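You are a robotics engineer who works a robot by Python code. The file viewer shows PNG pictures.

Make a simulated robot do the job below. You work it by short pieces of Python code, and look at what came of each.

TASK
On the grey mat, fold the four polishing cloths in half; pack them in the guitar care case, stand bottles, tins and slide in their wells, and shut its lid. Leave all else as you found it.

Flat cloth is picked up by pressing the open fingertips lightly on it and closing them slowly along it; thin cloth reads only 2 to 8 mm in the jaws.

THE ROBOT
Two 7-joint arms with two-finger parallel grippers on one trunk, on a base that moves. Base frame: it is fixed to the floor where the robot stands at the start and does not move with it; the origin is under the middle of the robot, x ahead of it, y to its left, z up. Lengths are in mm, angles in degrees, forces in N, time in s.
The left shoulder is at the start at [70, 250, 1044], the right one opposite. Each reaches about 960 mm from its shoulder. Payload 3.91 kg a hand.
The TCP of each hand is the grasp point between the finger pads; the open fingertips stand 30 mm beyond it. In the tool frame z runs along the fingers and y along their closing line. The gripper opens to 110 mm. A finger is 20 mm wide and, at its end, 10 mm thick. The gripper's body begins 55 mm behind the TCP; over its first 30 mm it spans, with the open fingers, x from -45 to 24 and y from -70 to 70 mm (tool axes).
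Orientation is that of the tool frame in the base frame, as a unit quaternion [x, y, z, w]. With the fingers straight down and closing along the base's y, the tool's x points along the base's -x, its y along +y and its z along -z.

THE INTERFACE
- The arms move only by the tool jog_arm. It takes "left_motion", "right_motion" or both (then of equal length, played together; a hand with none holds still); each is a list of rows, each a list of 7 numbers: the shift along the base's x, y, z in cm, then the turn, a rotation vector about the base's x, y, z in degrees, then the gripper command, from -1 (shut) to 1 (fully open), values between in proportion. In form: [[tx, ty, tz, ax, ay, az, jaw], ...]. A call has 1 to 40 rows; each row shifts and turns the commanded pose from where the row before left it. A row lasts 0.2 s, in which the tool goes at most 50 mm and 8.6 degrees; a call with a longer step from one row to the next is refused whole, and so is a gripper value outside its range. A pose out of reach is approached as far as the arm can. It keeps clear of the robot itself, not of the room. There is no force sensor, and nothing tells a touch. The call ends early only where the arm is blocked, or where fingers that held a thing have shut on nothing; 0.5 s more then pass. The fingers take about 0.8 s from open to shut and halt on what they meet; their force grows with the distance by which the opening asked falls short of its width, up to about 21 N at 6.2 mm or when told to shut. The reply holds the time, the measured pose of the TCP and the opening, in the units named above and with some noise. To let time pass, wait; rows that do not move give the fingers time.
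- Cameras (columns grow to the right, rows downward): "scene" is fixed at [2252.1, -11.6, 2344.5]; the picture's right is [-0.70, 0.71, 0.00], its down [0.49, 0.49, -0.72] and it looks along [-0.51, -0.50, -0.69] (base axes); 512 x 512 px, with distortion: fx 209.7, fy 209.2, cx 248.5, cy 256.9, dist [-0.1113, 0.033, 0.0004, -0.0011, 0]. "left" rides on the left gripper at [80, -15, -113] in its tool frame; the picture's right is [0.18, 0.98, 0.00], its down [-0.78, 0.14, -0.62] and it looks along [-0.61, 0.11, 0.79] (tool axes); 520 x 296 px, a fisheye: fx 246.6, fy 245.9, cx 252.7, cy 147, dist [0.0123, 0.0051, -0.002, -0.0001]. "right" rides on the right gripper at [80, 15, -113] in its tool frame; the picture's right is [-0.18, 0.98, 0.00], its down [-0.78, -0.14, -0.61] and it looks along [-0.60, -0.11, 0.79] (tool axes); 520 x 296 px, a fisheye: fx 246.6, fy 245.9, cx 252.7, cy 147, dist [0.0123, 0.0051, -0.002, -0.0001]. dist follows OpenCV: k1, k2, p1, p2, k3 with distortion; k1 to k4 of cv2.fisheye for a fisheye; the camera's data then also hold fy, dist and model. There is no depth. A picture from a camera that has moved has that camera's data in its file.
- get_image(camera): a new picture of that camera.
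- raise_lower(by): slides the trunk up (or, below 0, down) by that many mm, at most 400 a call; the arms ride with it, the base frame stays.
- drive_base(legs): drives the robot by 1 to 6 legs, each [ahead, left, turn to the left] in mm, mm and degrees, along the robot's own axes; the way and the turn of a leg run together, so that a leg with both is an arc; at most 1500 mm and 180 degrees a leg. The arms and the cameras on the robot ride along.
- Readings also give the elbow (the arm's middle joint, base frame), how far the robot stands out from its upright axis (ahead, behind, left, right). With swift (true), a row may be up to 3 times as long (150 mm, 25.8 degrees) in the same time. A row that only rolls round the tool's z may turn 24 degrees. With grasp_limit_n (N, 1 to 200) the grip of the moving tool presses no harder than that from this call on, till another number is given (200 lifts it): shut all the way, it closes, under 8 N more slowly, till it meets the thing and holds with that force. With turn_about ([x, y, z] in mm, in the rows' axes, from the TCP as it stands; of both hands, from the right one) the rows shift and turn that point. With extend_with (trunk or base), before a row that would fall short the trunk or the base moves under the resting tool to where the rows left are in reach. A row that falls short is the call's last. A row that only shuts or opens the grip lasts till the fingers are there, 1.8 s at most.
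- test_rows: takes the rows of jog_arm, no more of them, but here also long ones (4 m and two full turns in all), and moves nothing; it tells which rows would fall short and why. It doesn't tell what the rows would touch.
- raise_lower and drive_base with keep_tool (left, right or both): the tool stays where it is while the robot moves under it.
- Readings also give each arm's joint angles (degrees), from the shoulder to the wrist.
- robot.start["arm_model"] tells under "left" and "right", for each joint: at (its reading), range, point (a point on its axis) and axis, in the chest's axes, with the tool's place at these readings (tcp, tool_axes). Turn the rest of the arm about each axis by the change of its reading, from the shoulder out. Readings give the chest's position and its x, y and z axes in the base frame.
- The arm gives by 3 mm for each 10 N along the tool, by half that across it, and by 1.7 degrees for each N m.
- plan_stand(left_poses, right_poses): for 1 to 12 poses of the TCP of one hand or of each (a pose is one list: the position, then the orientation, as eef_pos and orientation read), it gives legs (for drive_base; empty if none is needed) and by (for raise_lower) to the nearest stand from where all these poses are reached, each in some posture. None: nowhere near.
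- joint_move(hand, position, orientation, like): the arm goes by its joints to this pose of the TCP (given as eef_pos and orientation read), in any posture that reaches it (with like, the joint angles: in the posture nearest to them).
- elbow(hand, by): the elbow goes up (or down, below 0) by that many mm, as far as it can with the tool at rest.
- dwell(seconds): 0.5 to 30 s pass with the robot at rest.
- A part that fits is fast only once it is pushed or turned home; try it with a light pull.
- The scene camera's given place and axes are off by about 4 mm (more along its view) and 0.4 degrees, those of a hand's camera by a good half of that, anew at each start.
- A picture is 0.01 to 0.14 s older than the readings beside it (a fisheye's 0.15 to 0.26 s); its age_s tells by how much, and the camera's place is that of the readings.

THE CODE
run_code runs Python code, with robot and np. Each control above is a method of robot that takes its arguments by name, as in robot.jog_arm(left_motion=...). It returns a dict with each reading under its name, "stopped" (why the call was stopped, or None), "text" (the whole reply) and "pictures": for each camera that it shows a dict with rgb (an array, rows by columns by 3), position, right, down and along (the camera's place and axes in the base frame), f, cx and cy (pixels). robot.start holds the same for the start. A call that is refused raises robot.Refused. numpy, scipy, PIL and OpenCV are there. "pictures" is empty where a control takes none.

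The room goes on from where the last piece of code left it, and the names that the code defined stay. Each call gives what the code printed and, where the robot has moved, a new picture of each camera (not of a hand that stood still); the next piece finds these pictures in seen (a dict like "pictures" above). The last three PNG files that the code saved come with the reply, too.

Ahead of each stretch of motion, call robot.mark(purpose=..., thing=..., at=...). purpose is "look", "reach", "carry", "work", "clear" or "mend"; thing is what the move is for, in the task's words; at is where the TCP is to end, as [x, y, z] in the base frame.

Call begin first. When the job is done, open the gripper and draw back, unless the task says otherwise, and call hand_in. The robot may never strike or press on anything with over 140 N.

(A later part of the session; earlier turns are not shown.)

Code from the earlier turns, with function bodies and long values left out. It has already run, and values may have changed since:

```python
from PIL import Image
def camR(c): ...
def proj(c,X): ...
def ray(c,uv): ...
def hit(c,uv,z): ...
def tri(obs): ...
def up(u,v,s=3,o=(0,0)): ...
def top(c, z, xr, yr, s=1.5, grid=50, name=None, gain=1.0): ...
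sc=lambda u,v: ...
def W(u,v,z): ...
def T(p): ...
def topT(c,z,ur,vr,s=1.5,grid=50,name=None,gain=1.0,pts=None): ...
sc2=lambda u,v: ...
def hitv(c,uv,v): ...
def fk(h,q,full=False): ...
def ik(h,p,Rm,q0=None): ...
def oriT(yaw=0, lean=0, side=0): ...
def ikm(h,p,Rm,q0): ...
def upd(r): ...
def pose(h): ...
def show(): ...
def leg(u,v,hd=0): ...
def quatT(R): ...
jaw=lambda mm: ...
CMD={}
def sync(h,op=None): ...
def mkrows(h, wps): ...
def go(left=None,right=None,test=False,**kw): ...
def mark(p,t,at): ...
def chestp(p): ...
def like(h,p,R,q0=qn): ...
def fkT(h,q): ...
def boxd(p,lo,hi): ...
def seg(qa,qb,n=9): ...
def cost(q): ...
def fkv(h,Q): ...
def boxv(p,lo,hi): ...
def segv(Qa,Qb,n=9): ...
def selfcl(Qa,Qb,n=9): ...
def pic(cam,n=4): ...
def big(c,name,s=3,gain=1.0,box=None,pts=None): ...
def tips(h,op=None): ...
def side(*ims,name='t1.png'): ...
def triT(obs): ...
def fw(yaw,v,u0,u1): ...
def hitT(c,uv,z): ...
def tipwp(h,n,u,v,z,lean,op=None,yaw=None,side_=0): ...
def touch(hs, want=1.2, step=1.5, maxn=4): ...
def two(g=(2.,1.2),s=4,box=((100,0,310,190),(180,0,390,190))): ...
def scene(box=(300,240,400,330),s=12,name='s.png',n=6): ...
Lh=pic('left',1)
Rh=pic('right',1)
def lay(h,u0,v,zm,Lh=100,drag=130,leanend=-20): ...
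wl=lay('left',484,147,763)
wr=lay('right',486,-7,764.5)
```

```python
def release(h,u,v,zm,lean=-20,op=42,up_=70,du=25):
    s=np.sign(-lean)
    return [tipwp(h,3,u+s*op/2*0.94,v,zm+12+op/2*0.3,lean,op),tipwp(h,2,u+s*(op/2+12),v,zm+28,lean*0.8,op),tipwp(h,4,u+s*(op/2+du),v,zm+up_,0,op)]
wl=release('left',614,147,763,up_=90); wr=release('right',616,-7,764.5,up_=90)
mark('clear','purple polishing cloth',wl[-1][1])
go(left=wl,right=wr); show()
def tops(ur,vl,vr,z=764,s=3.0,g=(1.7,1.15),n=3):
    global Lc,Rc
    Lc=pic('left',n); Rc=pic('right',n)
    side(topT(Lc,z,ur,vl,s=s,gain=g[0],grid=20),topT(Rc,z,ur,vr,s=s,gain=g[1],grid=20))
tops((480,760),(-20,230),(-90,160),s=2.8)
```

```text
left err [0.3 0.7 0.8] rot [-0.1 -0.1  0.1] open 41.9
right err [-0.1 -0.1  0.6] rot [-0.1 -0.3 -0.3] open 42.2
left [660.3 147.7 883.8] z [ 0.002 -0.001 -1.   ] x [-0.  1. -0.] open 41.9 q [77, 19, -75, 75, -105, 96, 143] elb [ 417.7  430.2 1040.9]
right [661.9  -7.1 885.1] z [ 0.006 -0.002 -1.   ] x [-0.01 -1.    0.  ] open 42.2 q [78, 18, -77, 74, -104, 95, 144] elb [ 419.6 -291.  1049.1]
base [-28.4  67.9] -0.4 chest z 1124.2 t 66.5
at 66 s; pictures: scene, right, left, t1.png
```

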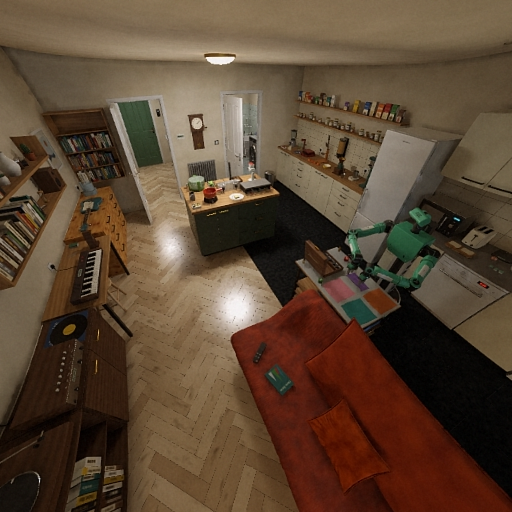

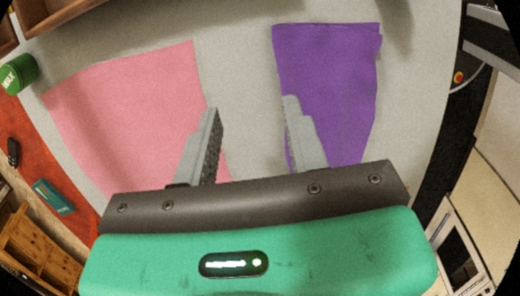

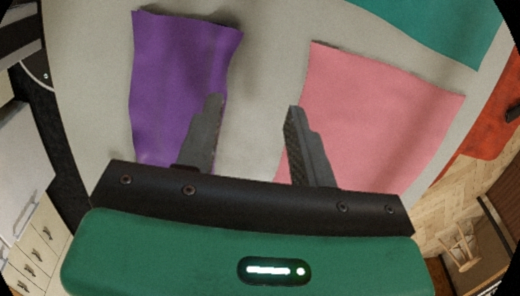

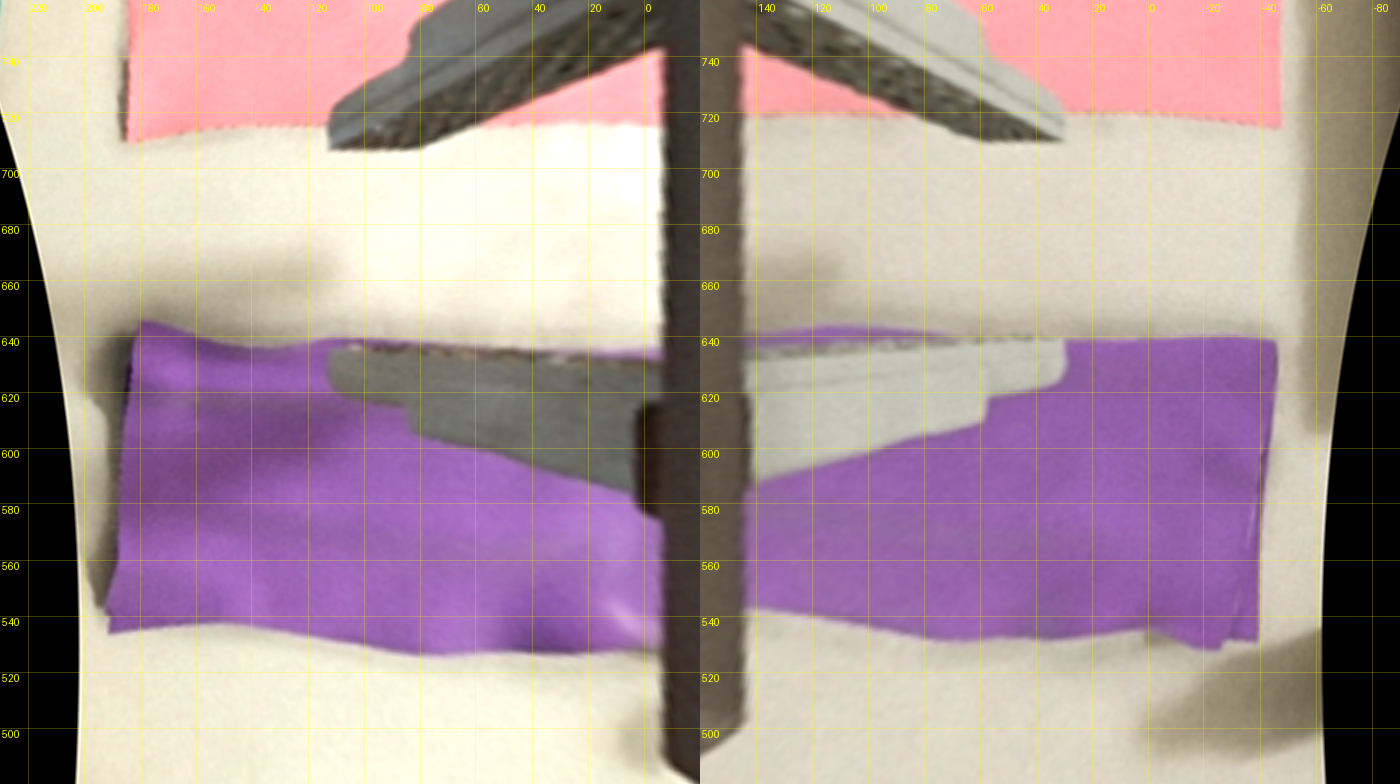

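```python
mark('reach','pink polishing cloth',(829,147,860))
r=upd(robot.drive_base(legs=[leg(92,68,-0.4)])); sync('left'); sync('right')
go(left=[(4,(829,147,865),oriT(-90),42)],right=[(4,(832,-7,865),oriT(90),42)]); show()
tops((680,980),(-20,230),(-90,160),s=2.8)
```

```text
left err [ 0.  -0.5 -0.8] rot [-0.1 -0.2 -0.2] open 41.9
right err [ 0.1 -0.2 -0.6] rot [-0.3  0.   0.1] open 42.2
left [829.  146.5 864.2] z [ 0.003 -0.002 -1.   ] x [ 0.  1. -0.] open 41.9 q [77, 14, -76, 61, -106, 93, 135] elb [ 548.3  395.1 1043. ]
right [832.1  -7.2 864.4] z [-0.001 -0.004 -1.   ] x [ 0. -1.  0.] open 42.2 q [79, 12, -78, 58, -105, 92, 134] elb [ 547.4 -249.9 1049.9]
base [88.9 68.1] -0.4 chest z 1124.3 t 69.7
at 70 s; pictures: scene, right, left, t1.png
```

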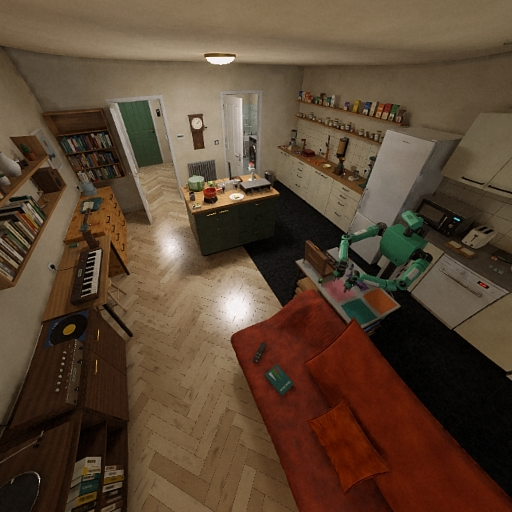

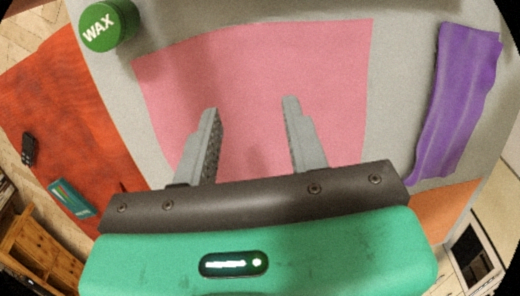

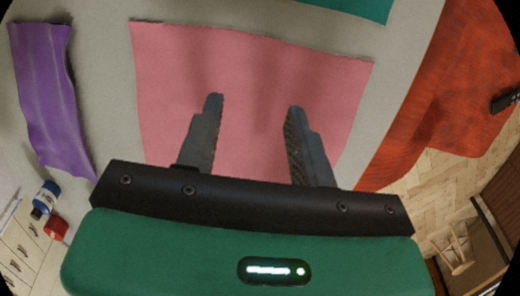

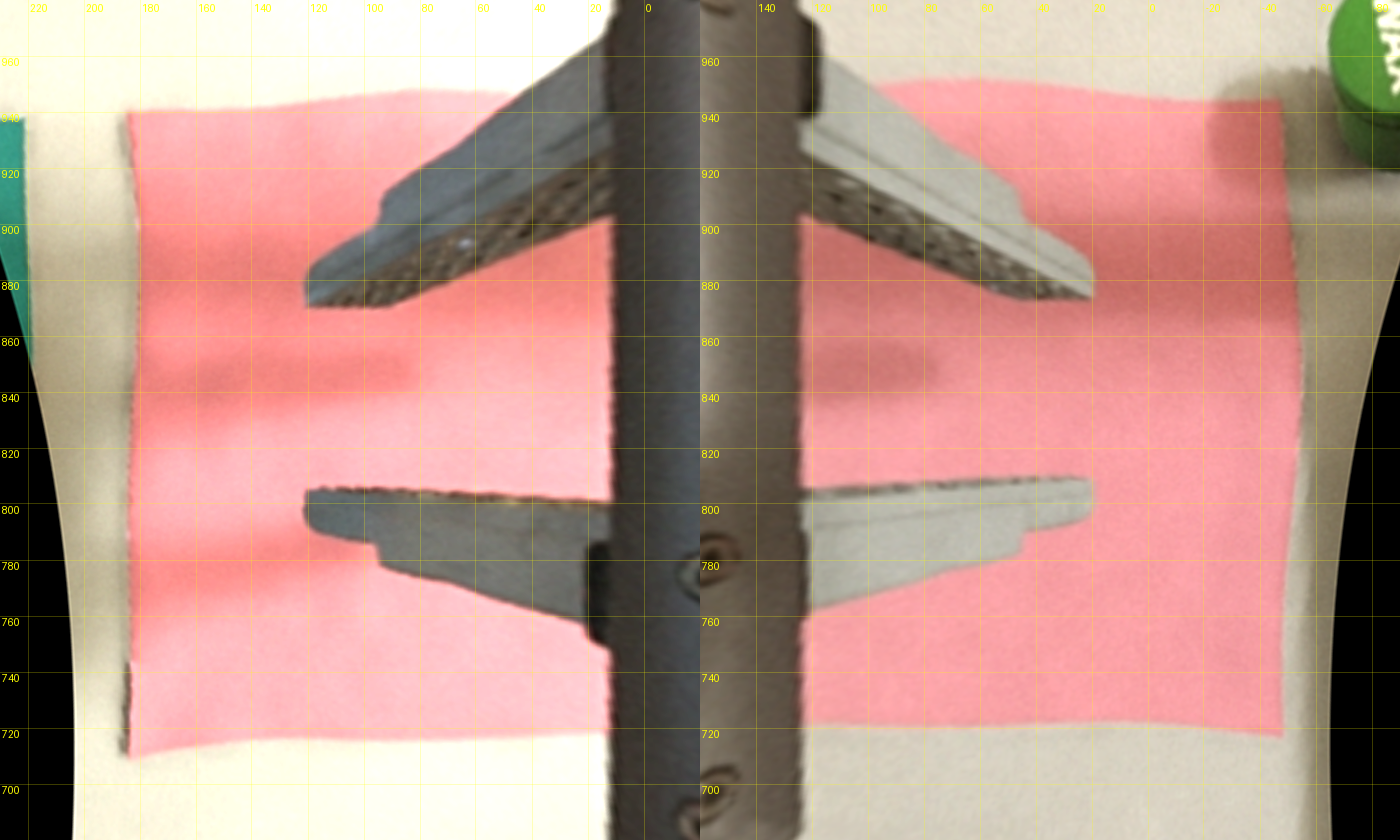

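```python
mark('reach','pink polishing cloth',(827.5,146,792))
go(left=[(4,(827.5,146,802),None,42),(2,(827.5,146,792),None,42)],right=[(4,(832.3,-9,803),None,42),(2,(832.3,-9,793),None,42)])
touch(['left','right'],want=1.6); print(CMD['left'][0],CMD['right'][0])
mark('work','pink polishing cloth',CMD['left'][0])
go(left=[(9,None,None,0),(1,None,None,0)],right=[(9,None,None,0),(1,None,None,0)])
tops((700,960),(40,230),(-90,100),s=3.2)
two()
```

```text
left err [ 0.  -0.3  2.8] rot [-0.1 -0.3 -0.2] open 41.9
right err [ 0.1 -0.4  2.7] rot [-0.2 -0.4  0. ] open 41.9
left err [ 0.  -0.3  1.7] rot [-0.1 -0.3 -0.2] open 41.6
right err [ 0.2 -0.4  1.6] rot [-0.2 -0.4  0. ] open 41.9
[827.5 146.  793.2] [832.3  -9.  794.1]
left err [ 0.3 -0.1  1.7] rot [-0.2 -0.1  0. ] open 2.2
right err [0.1 0.1 1.6] rot [ 0.2 -0.3  0.3] open 2.2
at 75 s; pictures: scene, right, left, t1.png
```

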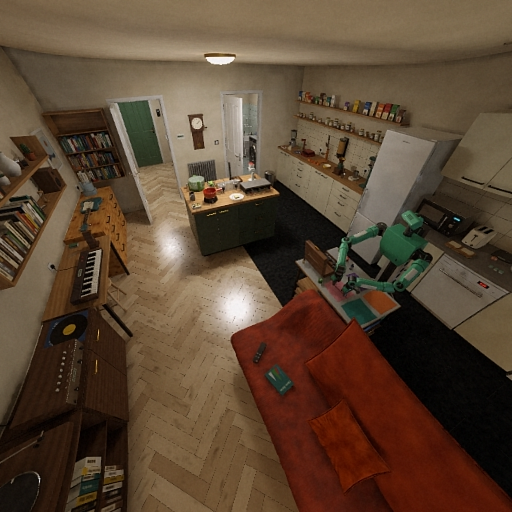

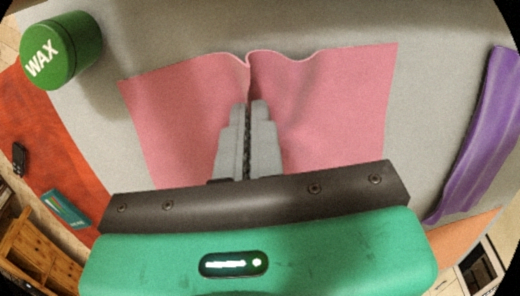

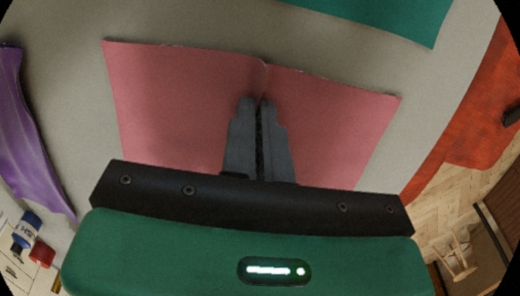

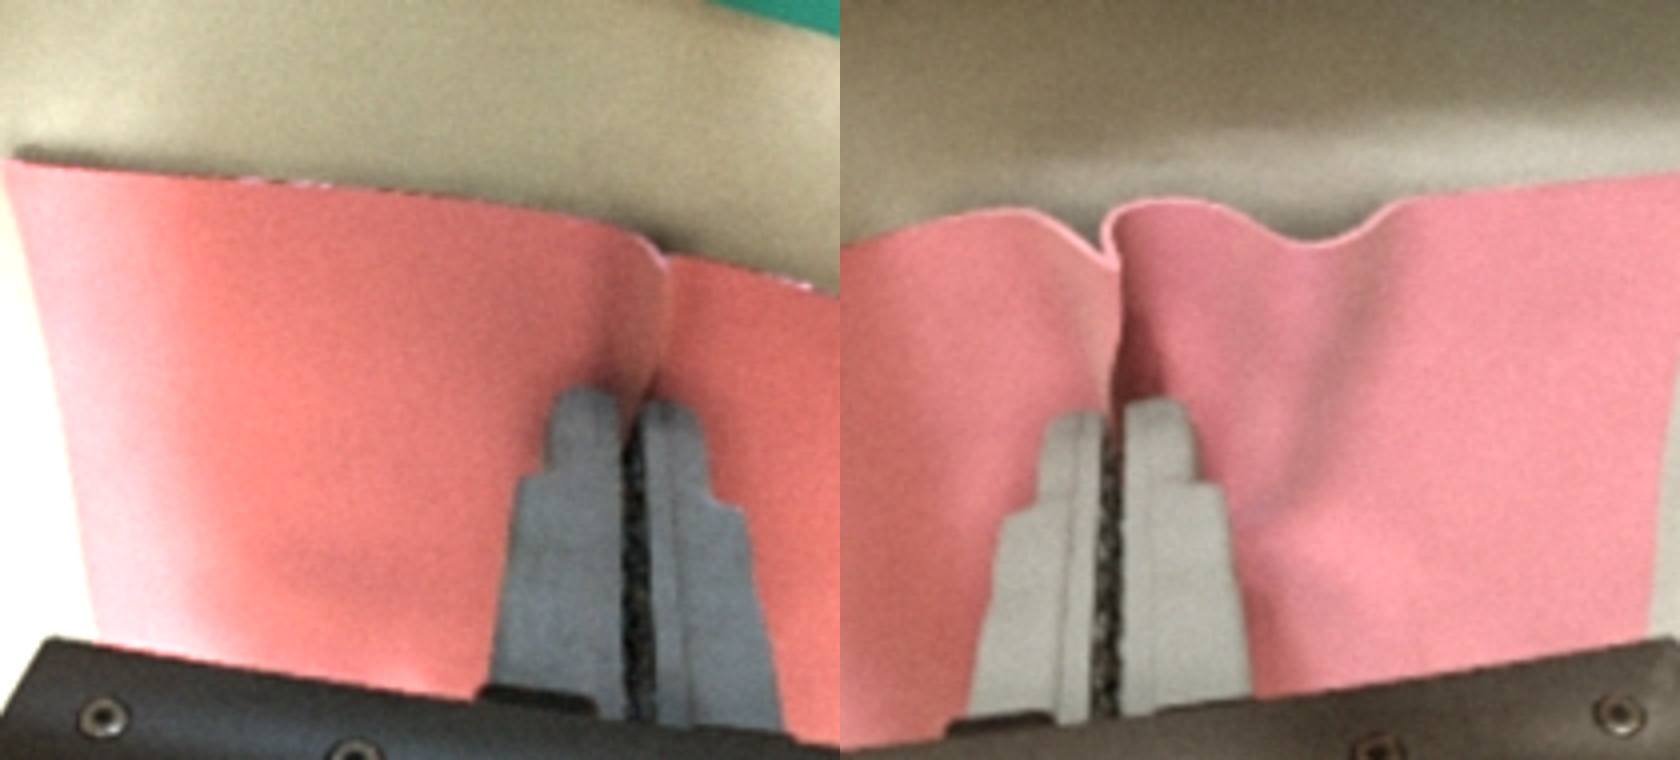

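```python
side(topT(Lc,763,(700,960),(40,230),s=3.2,gain=1.6,grid=20),topT(Rc,764,(700,960),(-90,100),s=3.2,gain=1.1,grid=20))
```

```text
at 75 s; pictures: t1.png
```

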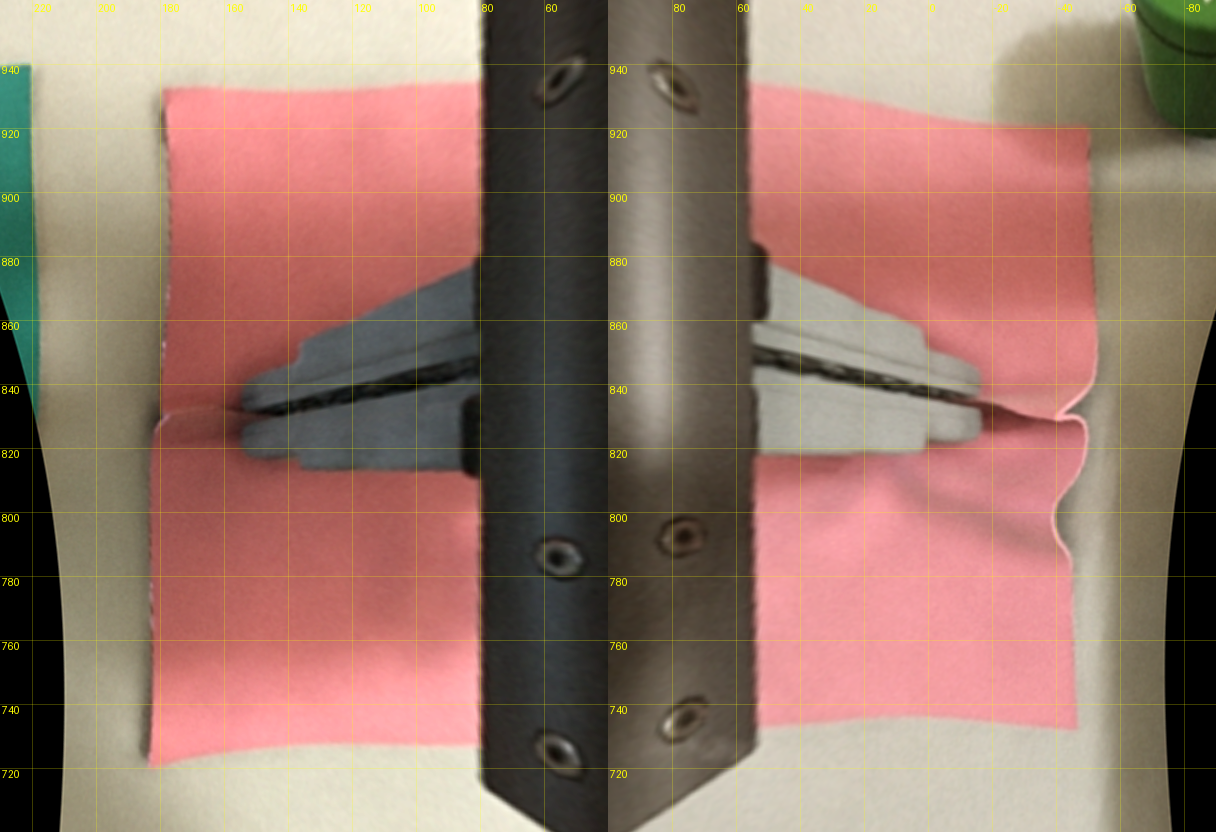

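```python
def liftlay(h,uc,v,zm,u0,Lh=103,drag=125,leanend=-15):
    return [tipwp(h,4,uc-4,v,zm+65,0,0),tipwp(h,4,uc-25,v,zm+125,0,0),tipwp(h,7,u0,v,zm+127,0,0)],lay(h,u0,v,zm,Lh,drag,leanend)
a,b=liftlay('left',827.5,147,764,675); c,d=liftlay('right',832.3,-10,765,679)
r=go(left=a+b,right=c+d,test=True)
if 'every row' in r['text']:
    mark('work','pink polishing cloth',b[-1][1])
    go(left=a,right=c)
    Lh=pic('left',1); Rh=pic('right',1)
    side(big(Lh,None,s=7,gain=2.,box=(200,0,320,130)),big(Rh,None,s=7,gain=1.2,box=(195,0,315,130)))
```

```text
{'left_motion': (28, np.float64(2.5), np.float64(1.7)), 'right_motion': (28, np.float64(2.5), np.float64(1.7))}
every row is in reach
left err [ 0.6 -0.8  0.5] rot [-0.4  0.   0.1] open 2.2
right err [0.2 0.5 0.4] rot [ 0.2 -0.1  0.2] open 2.2
at 79 s; pictures: scene, right, left, t1.png
```

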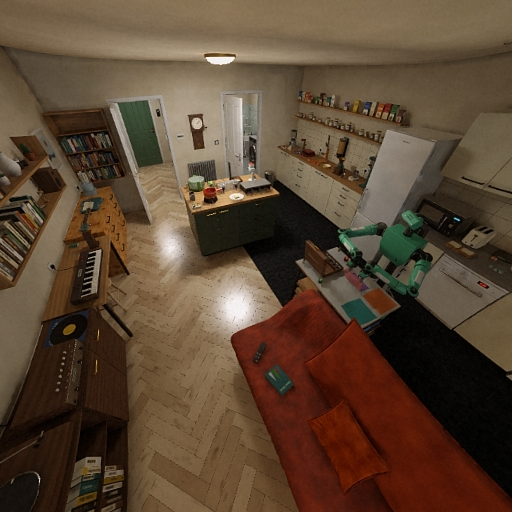

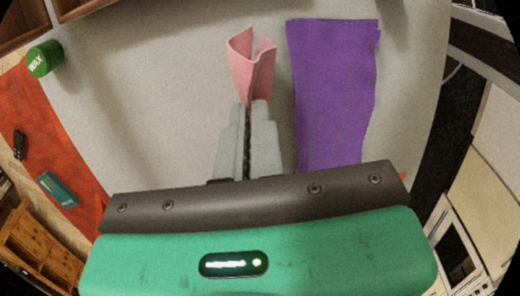

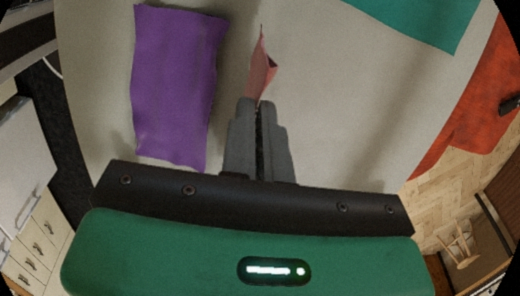

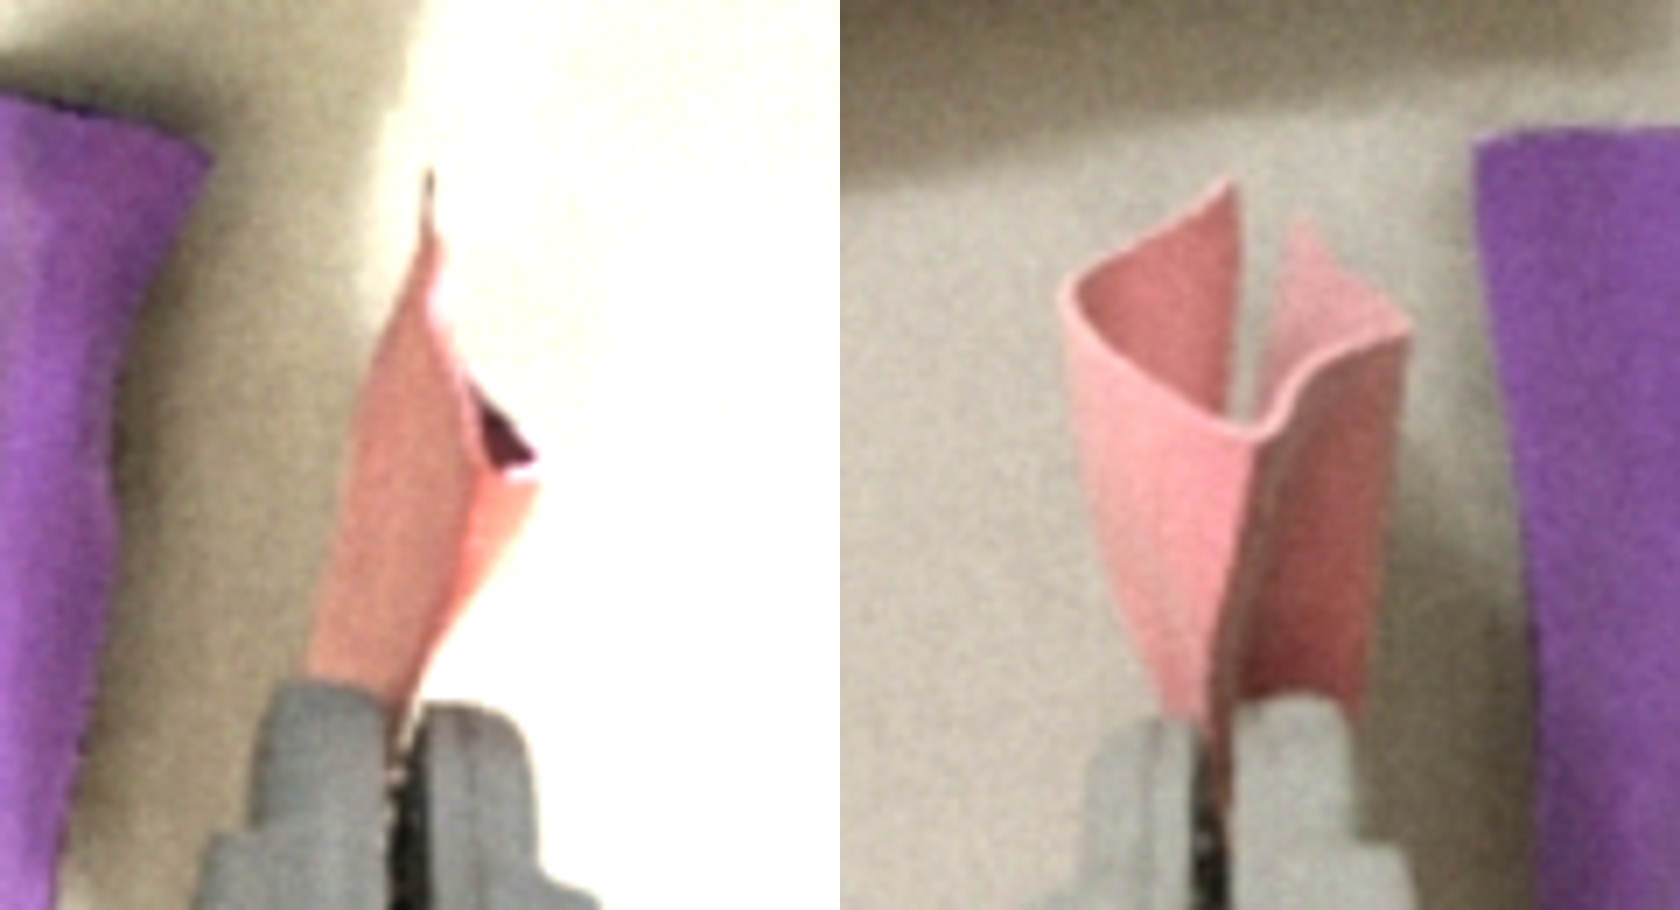

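```python
go(left=b,right=d)
two(box=((60,0,310,190),(180,0,430,190)),s=3); Image.open('t1.png').save('t0.png')
wl=release('left',800,147,764,lean=-15,up_=90,du=5); wr=release('right',804,-10,765,lean=-15,up_=90,du=5)
mark('clear','pink polishing cloth',wl[-1][1])
go(left=wl,right=wr); show()
tops((620,900),(-20,230),(-90,160),s=2.8)
```

```text
left err [ 0.2 -0.5  0.1] rot [-0.2 -0.2  0.3] open 2.2
right err [-0.1  0.8  0.2] rot [0.3 0.  0.2] open 2.2
left err [0.4 0.4 0.5] rot [ 0.3 -0.1  0. ] open 41.9
right err [ 0.7 -0.7 -0.4] rot [-0.1 -0.1  0.1] open 42.2
left [826.4 147.4 884.5] z [ 0.002  0.006 -1.   ] x [-0.    1.    0.01] open 41.9 q [79, 15, -77, 62, -104, 94, 136] elb [ 550.   399.  1057.2]
right [830.7 -10.7 884.6] z [ 0.002 -0.001 -1.   ] x [ 0. -1.  0.] open 42.2 q [81, 13, -79, 60, -103, 93, 135] elb [ 548.1 -257.4 1063.9]
base [88.9 68.1] -0.4 chest z 1124.1 t 84.5
at 84 s; pictures: scene, right, left, t0.png, t1.png
```

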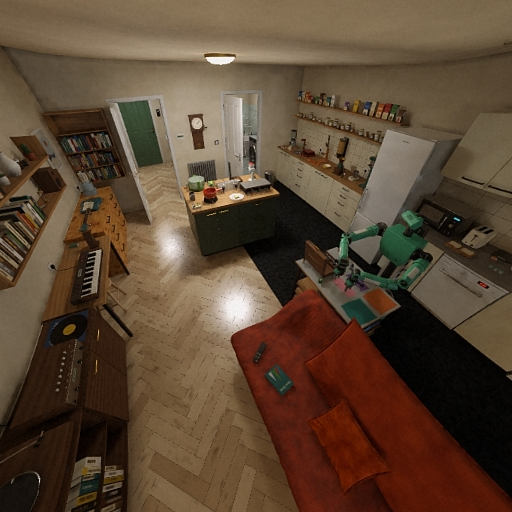

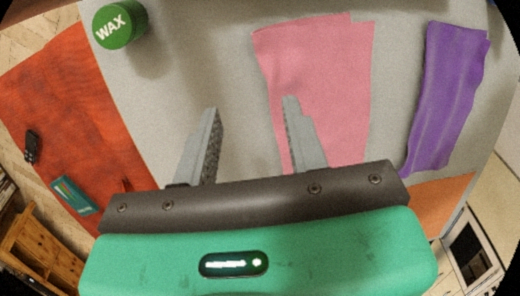

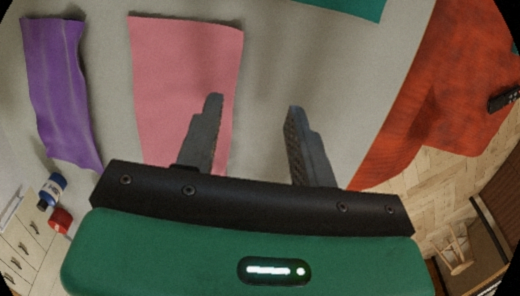

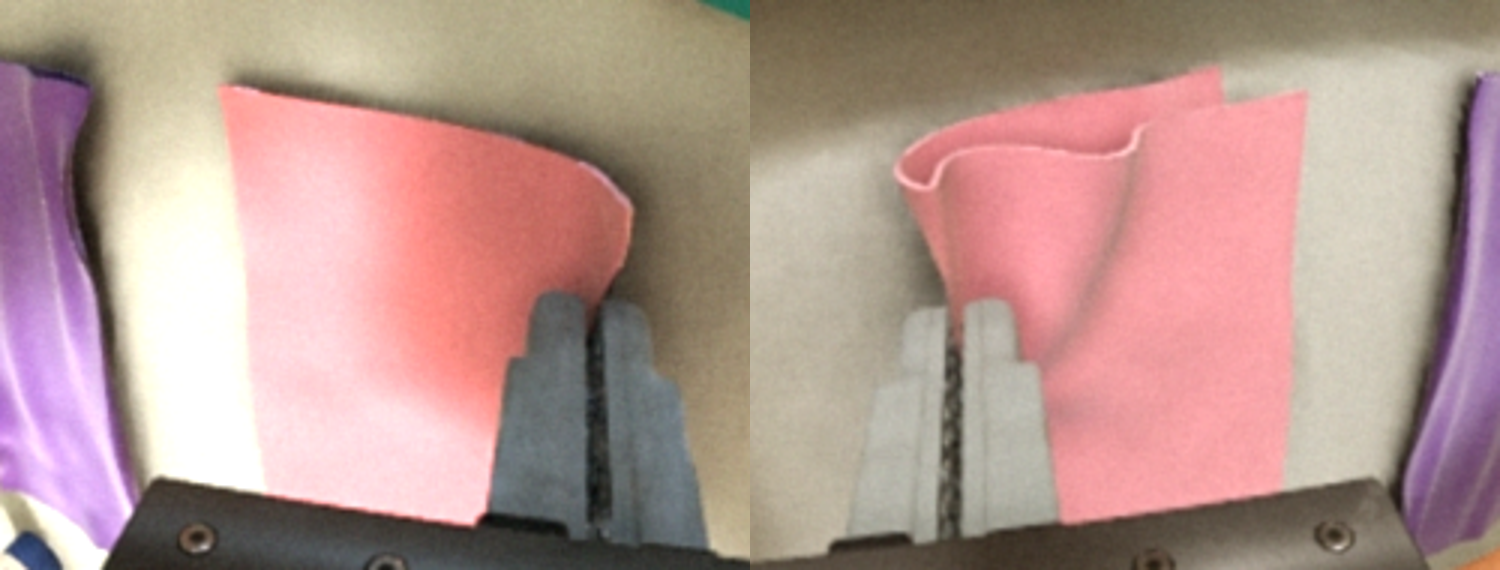

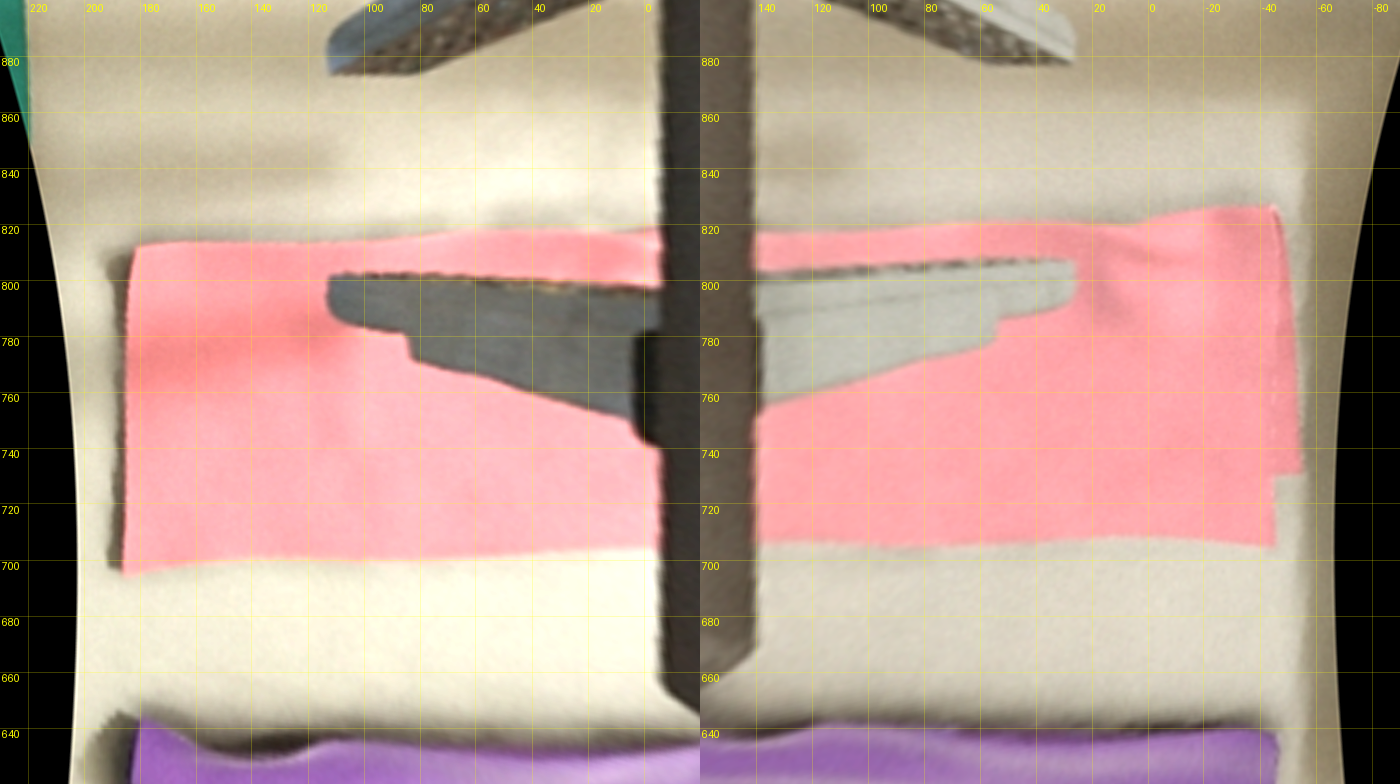

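```python
mark('mend','pink polishing cloth',(840,-18,796))
go(right=[(4,(817,-18,806),None,42),(2,(817,-18,795.8),None,42)])
touch(['right'],want=1.0,step=1.0)
go(right=[(5,CMD['right'][0]+[24,0,0],None,42)])
Rc=pic('right',2); topT(Rc,765,(660,880),(-90,100),s=4,gain=1.1,grid=20,name='t1.png')
```

```text
right err [ 0.5 -0.2  0.4] rot [0.1 0.1 0.1] open 42.2
right err [ 0.4 -0.6  1.3] rot [0.1 0.1 0.2] open 41.9
right err [-0.9 -0.1  1.1] rot [0.  0.4 0.1] open 42.6
at 88 s; pictures: scene, right, t1.png
```

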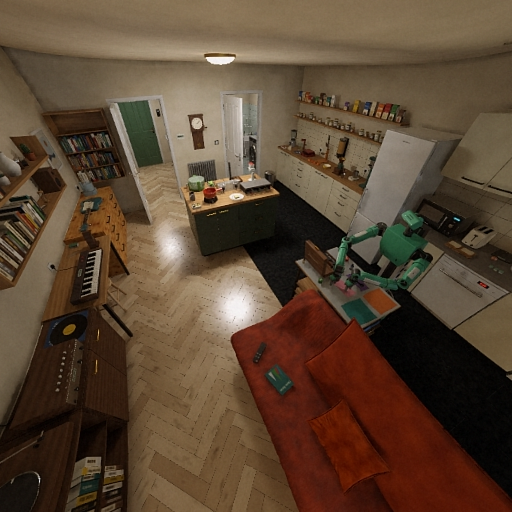

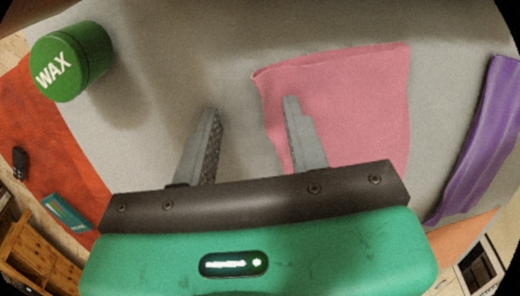

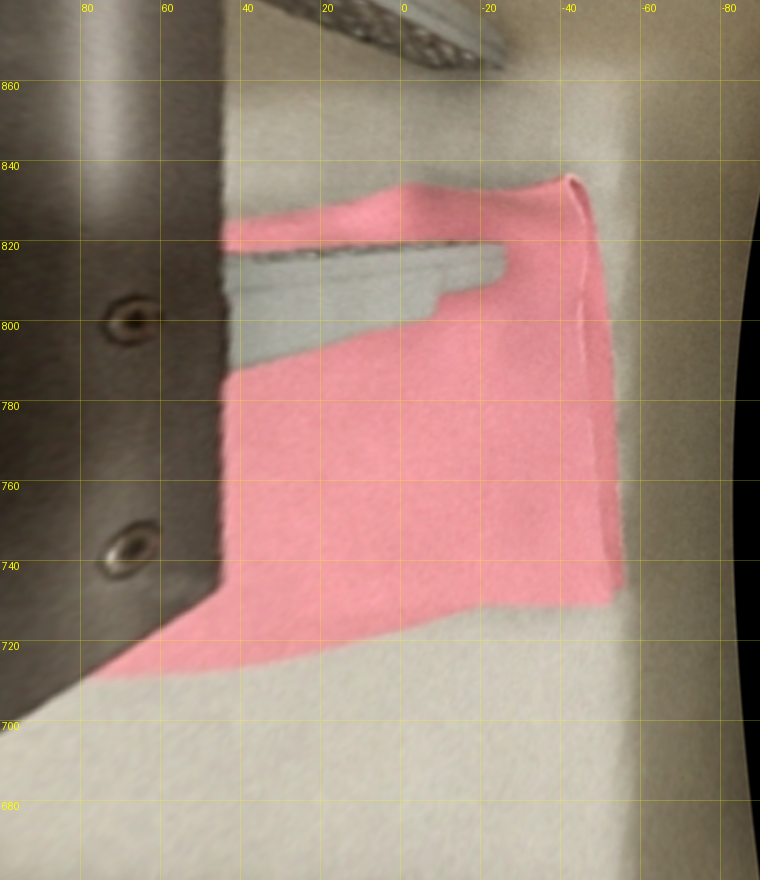

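```python
mark('reach','orange polishing cloth',(553,421,870))
go(left=[(2,None,None,42),(6,(660,147,870),None,42)],right=[(2,CMD['right'][0]+[0,0,28],None,42),(6,(660,-7,870),None,42)])
tops((620,900),(-20,230),(-90,160),s=2.8); Image.open('t1.png').save('t0.png')
r=upd(robot.drive_base(legs=[leg(-18,343,-0.4)])); sync('left'); sync('right'); show()
tops((410,700),(250,500),(190,440),s=2.8,z=762)
```

```text
left err [0.4 0.1 0.1] rot [0.2 0.  0. ] open 41.9
right err [ 0.4 -0.6  0. ] rot [ 0.2 -0.1  0.1] open 42.2
left [554.5 419.3 870. ] z [-0.002  0.001 -1.   ] x [0. 1. 0.] open 41.9 q [73, 28, -77, 100, -104, 97, 160] elb [ 406.1  759.3 1022. ]
right [554.3 265.1 869.1] z [-0.001  0.003 -1.   ] x [ 0. -1. -0.] open 42.2 q [75, 27, -79, 99, -103, 96, 160] elb [ 406.3  -74.1 1031.2]
base [-16.4 340.9] -0.5 chest z 1124.1 t 91.9
at 92 s; pictures: scene, right, left, t0.png, t1.png
```

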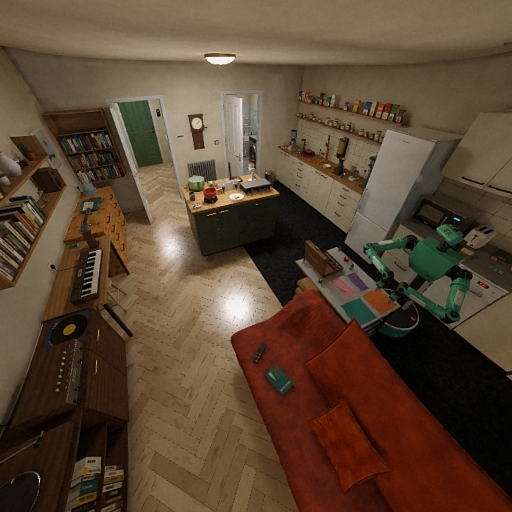

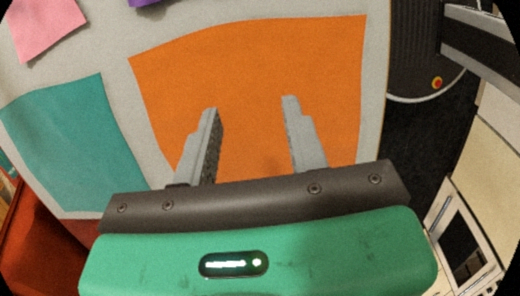

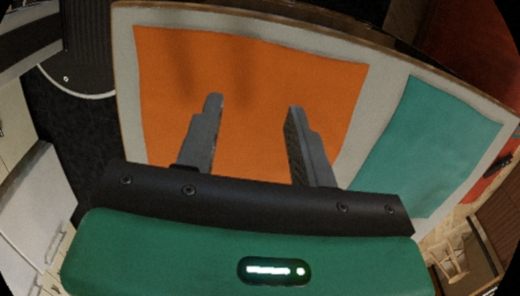

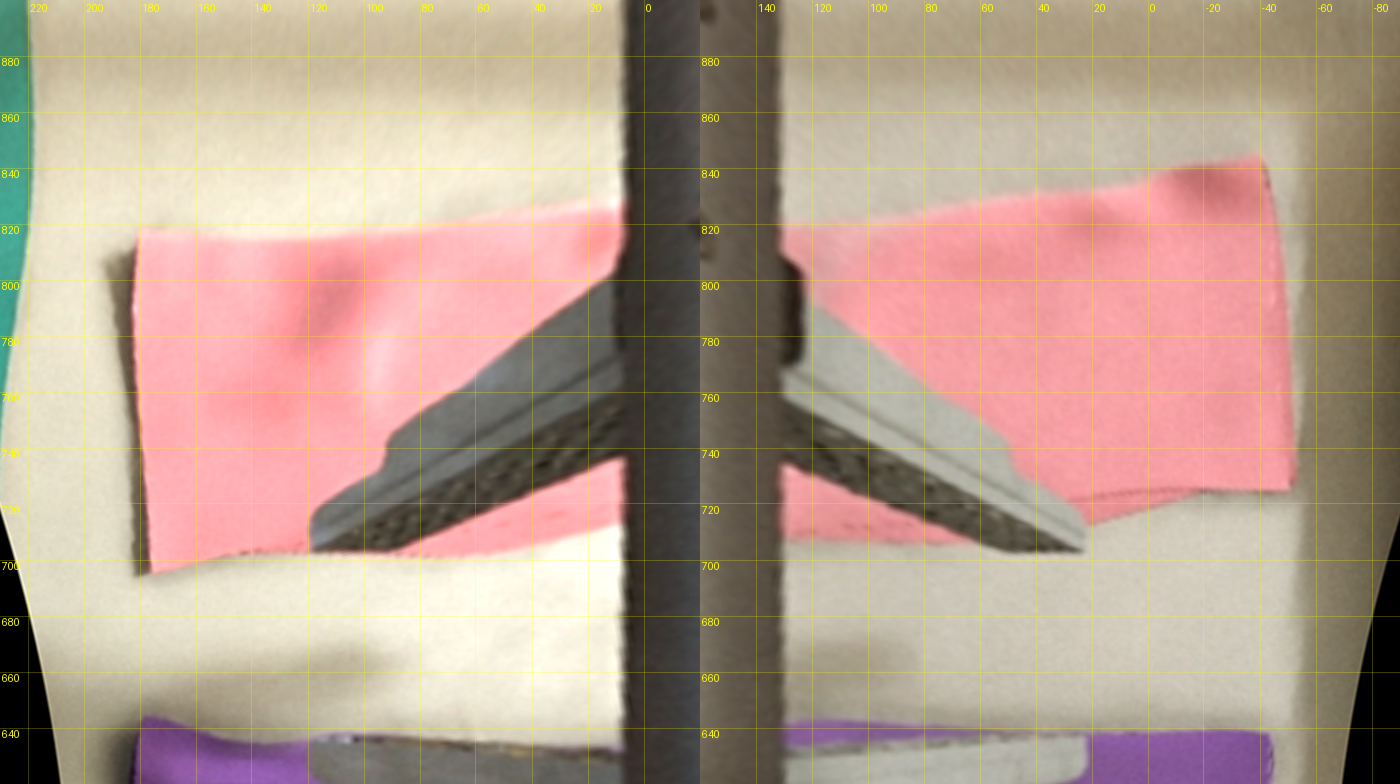

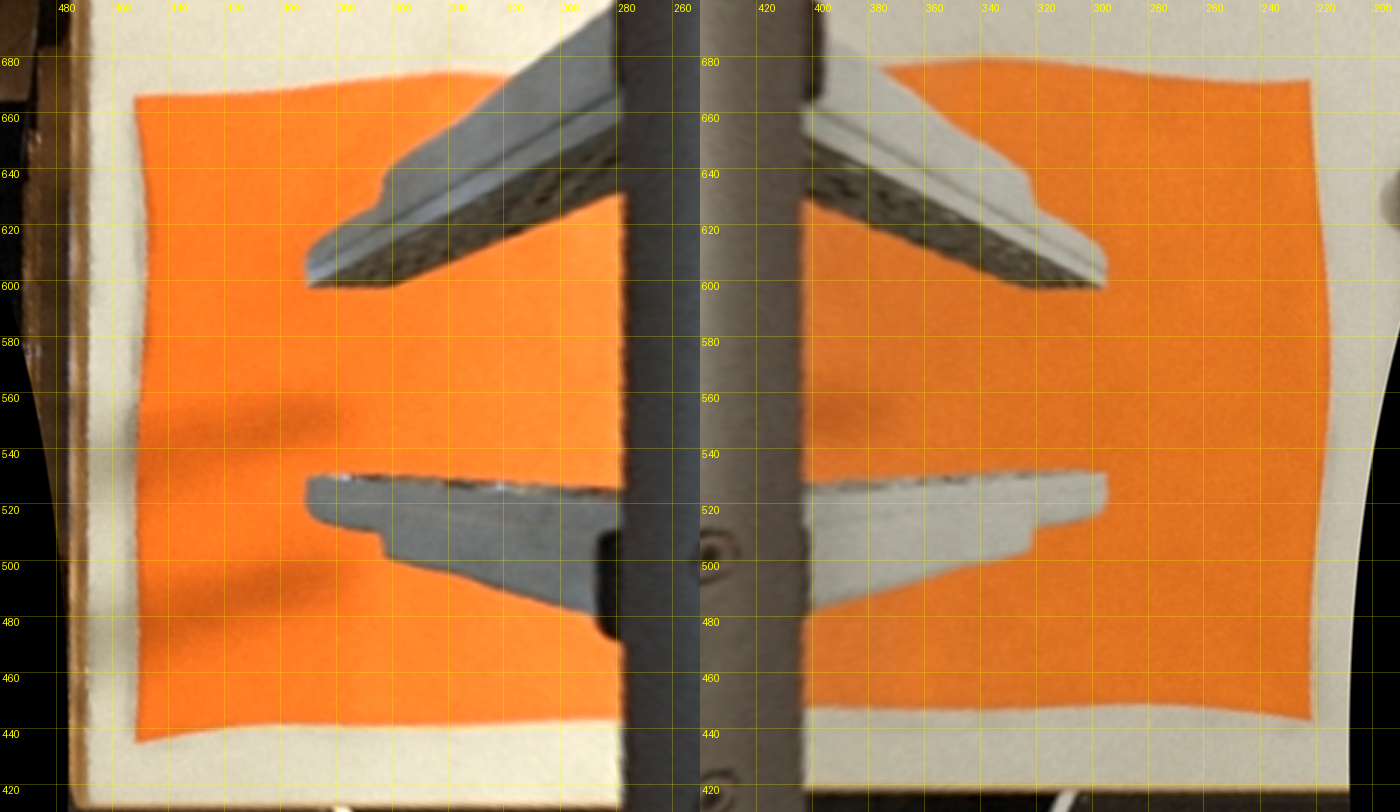

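```python
mark('reach','orange polishing cloth',(552.5,414,792))
go(left=[(4,(552.5,414,802),oriT(-90),42),(2,(552.5,414,791.5),None,42)],right=[(4,(557.6,258,803),oriT(90,0.4),42),(2,(557.6,258,792.8),None,42)])
touch(['left','right'],want=2.3); print(CMD['left'][0],CMD['right'][0])
mark('work','orange polishing cloth',CMD['left'][0])
go(left=[(9,None,None,0),(1,None,None,0)],right=[(9,None,None,0),(1,None,None,0)])
tops((420,690),(310,500),(180,370),s=3.2,z=763,g=(1.5,1.1))
```

```text
left err [-1.4  1.   2.4] rot [ 0.  -0.2 -0.1] open 42.2
right err [-0.5  1.5  2.4] rot [-0.2 -0.1  0.1] open 42.2
[552.5 414.  791.5] [557.6 258.  792.8]
left err [-0.5  1.2  2.1] rot [ 0.1 -0.3  0.1] open 2.2
right err [-0.6  1.7  2.4] rot [-0.2 -0.3  0. ] open 2.2
at 97 s; pictures: scene, right, left, t1.png
```

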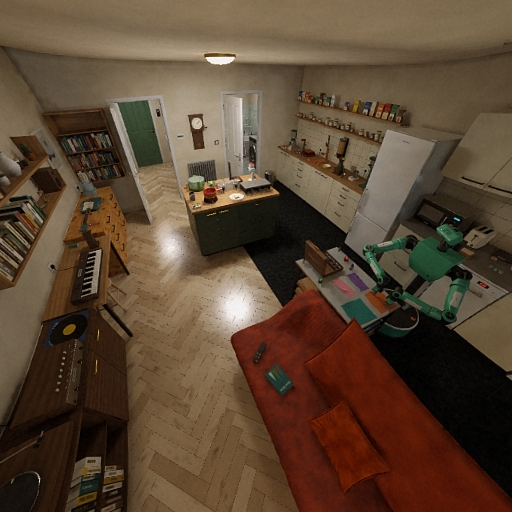

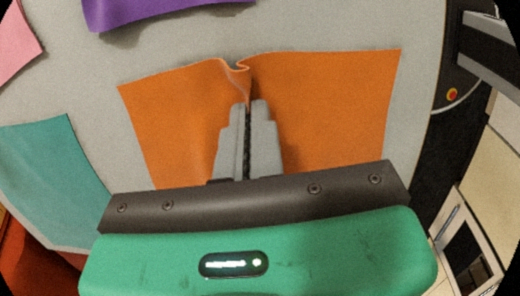

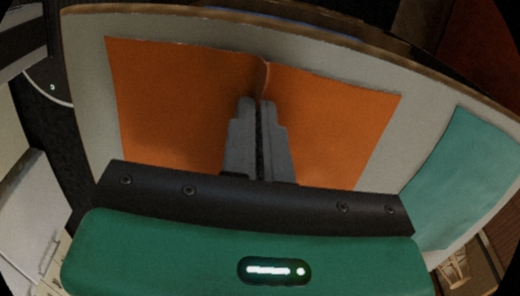

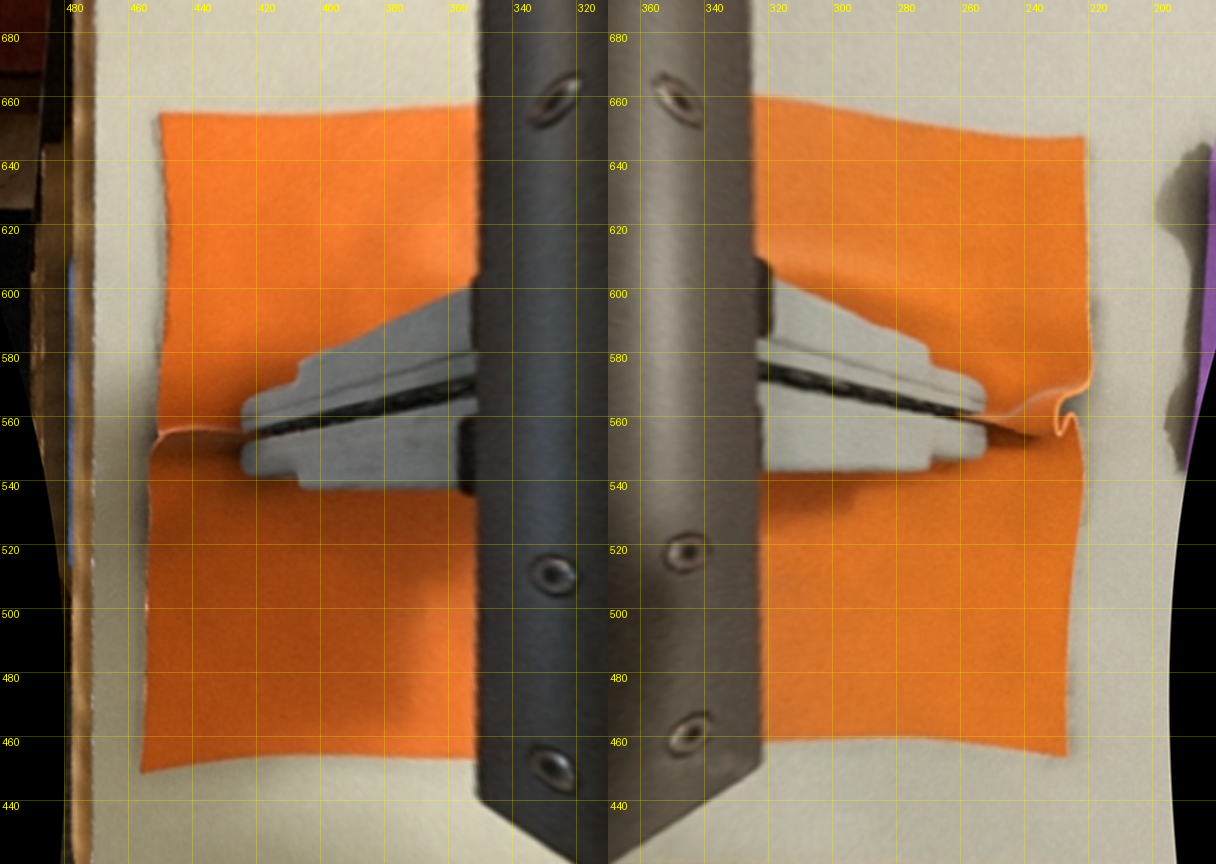

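```python
def lift2(h,uc,v,zm,u0): return [tipwp(h,4,uc-3,v,zm+62,0,0),tipwp(h,5,u0,v,zm+128,0,0),tipwp(h,2,u0,v,zm+128,0,0)]
a=lift2('left',552.5,416,763,518)+lay('left',518,416,763,103,125,-15); c=lift2('right',557.6,258,764,523)+lay('right',523,258,764,103,125,-15)
r=go(left=a,right=c,test=True)
if 'every row' in r['text']:
    mark('work','orange polishing cloth',a[-1][1])
    go(left=a,right=c)
    two(box=((60,0,310,190),(180,0,430,190)),s=3); Image.open('t1.png').save('t0.png')
    wl=release('left',643,416,763,lean=-15,up_=85,du=25); wr=release('right',648,258,764,lean=-15,up_=85,du=25)
    mark('clear','orange polishing cloth',wl[-1][1])
    go(left=wl,right=wr); show()
    tops((500,780),(250,500),(190,440),s=2.8,z=763,g=(1.5,1.1))
```

```text
{'left_motion': (24, np.float64(2.1), np.float64(1.7)), 'right_motion': (24, np.float64(2.1), np.float64(1.7))}
every row is in reach
left err [-0.5  1.5 -0.4] rot [-0.2 -0.1  0.1] open 2.2
right err [-1.1  1.6 -0.1] rot [-0.  -0.2 -0. ] open 2.2
left err [0.  1.8 0.4] rot [ 0.2 -0.1  0.2] open 41.9
right err [-0.7  1.5  1.1] rot [ 0.   0.  -0.1] open 42.2
left [689.  417.8 878.4] z [ 0.002  0.003 -1.   ] x [-0.  1.  0.] open 41.9 q [78, 18, -78, 70, -104, 94, 141] elb [ 437.   692.9 1049. ]
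right [693.3 259.5 880.1] z [ 0.  0. -1.] x [-0. -1.  0.] open 42.2 q [80, 17, -80, 69, -102, 93, 140] elb [ 435.2  -10.3 1058. ]
base [-16.4 341.3] -0.5 chest z 1124.5 t 105.2
at 105 s; pictures: scene, right, left, t0.png, t1.png
```

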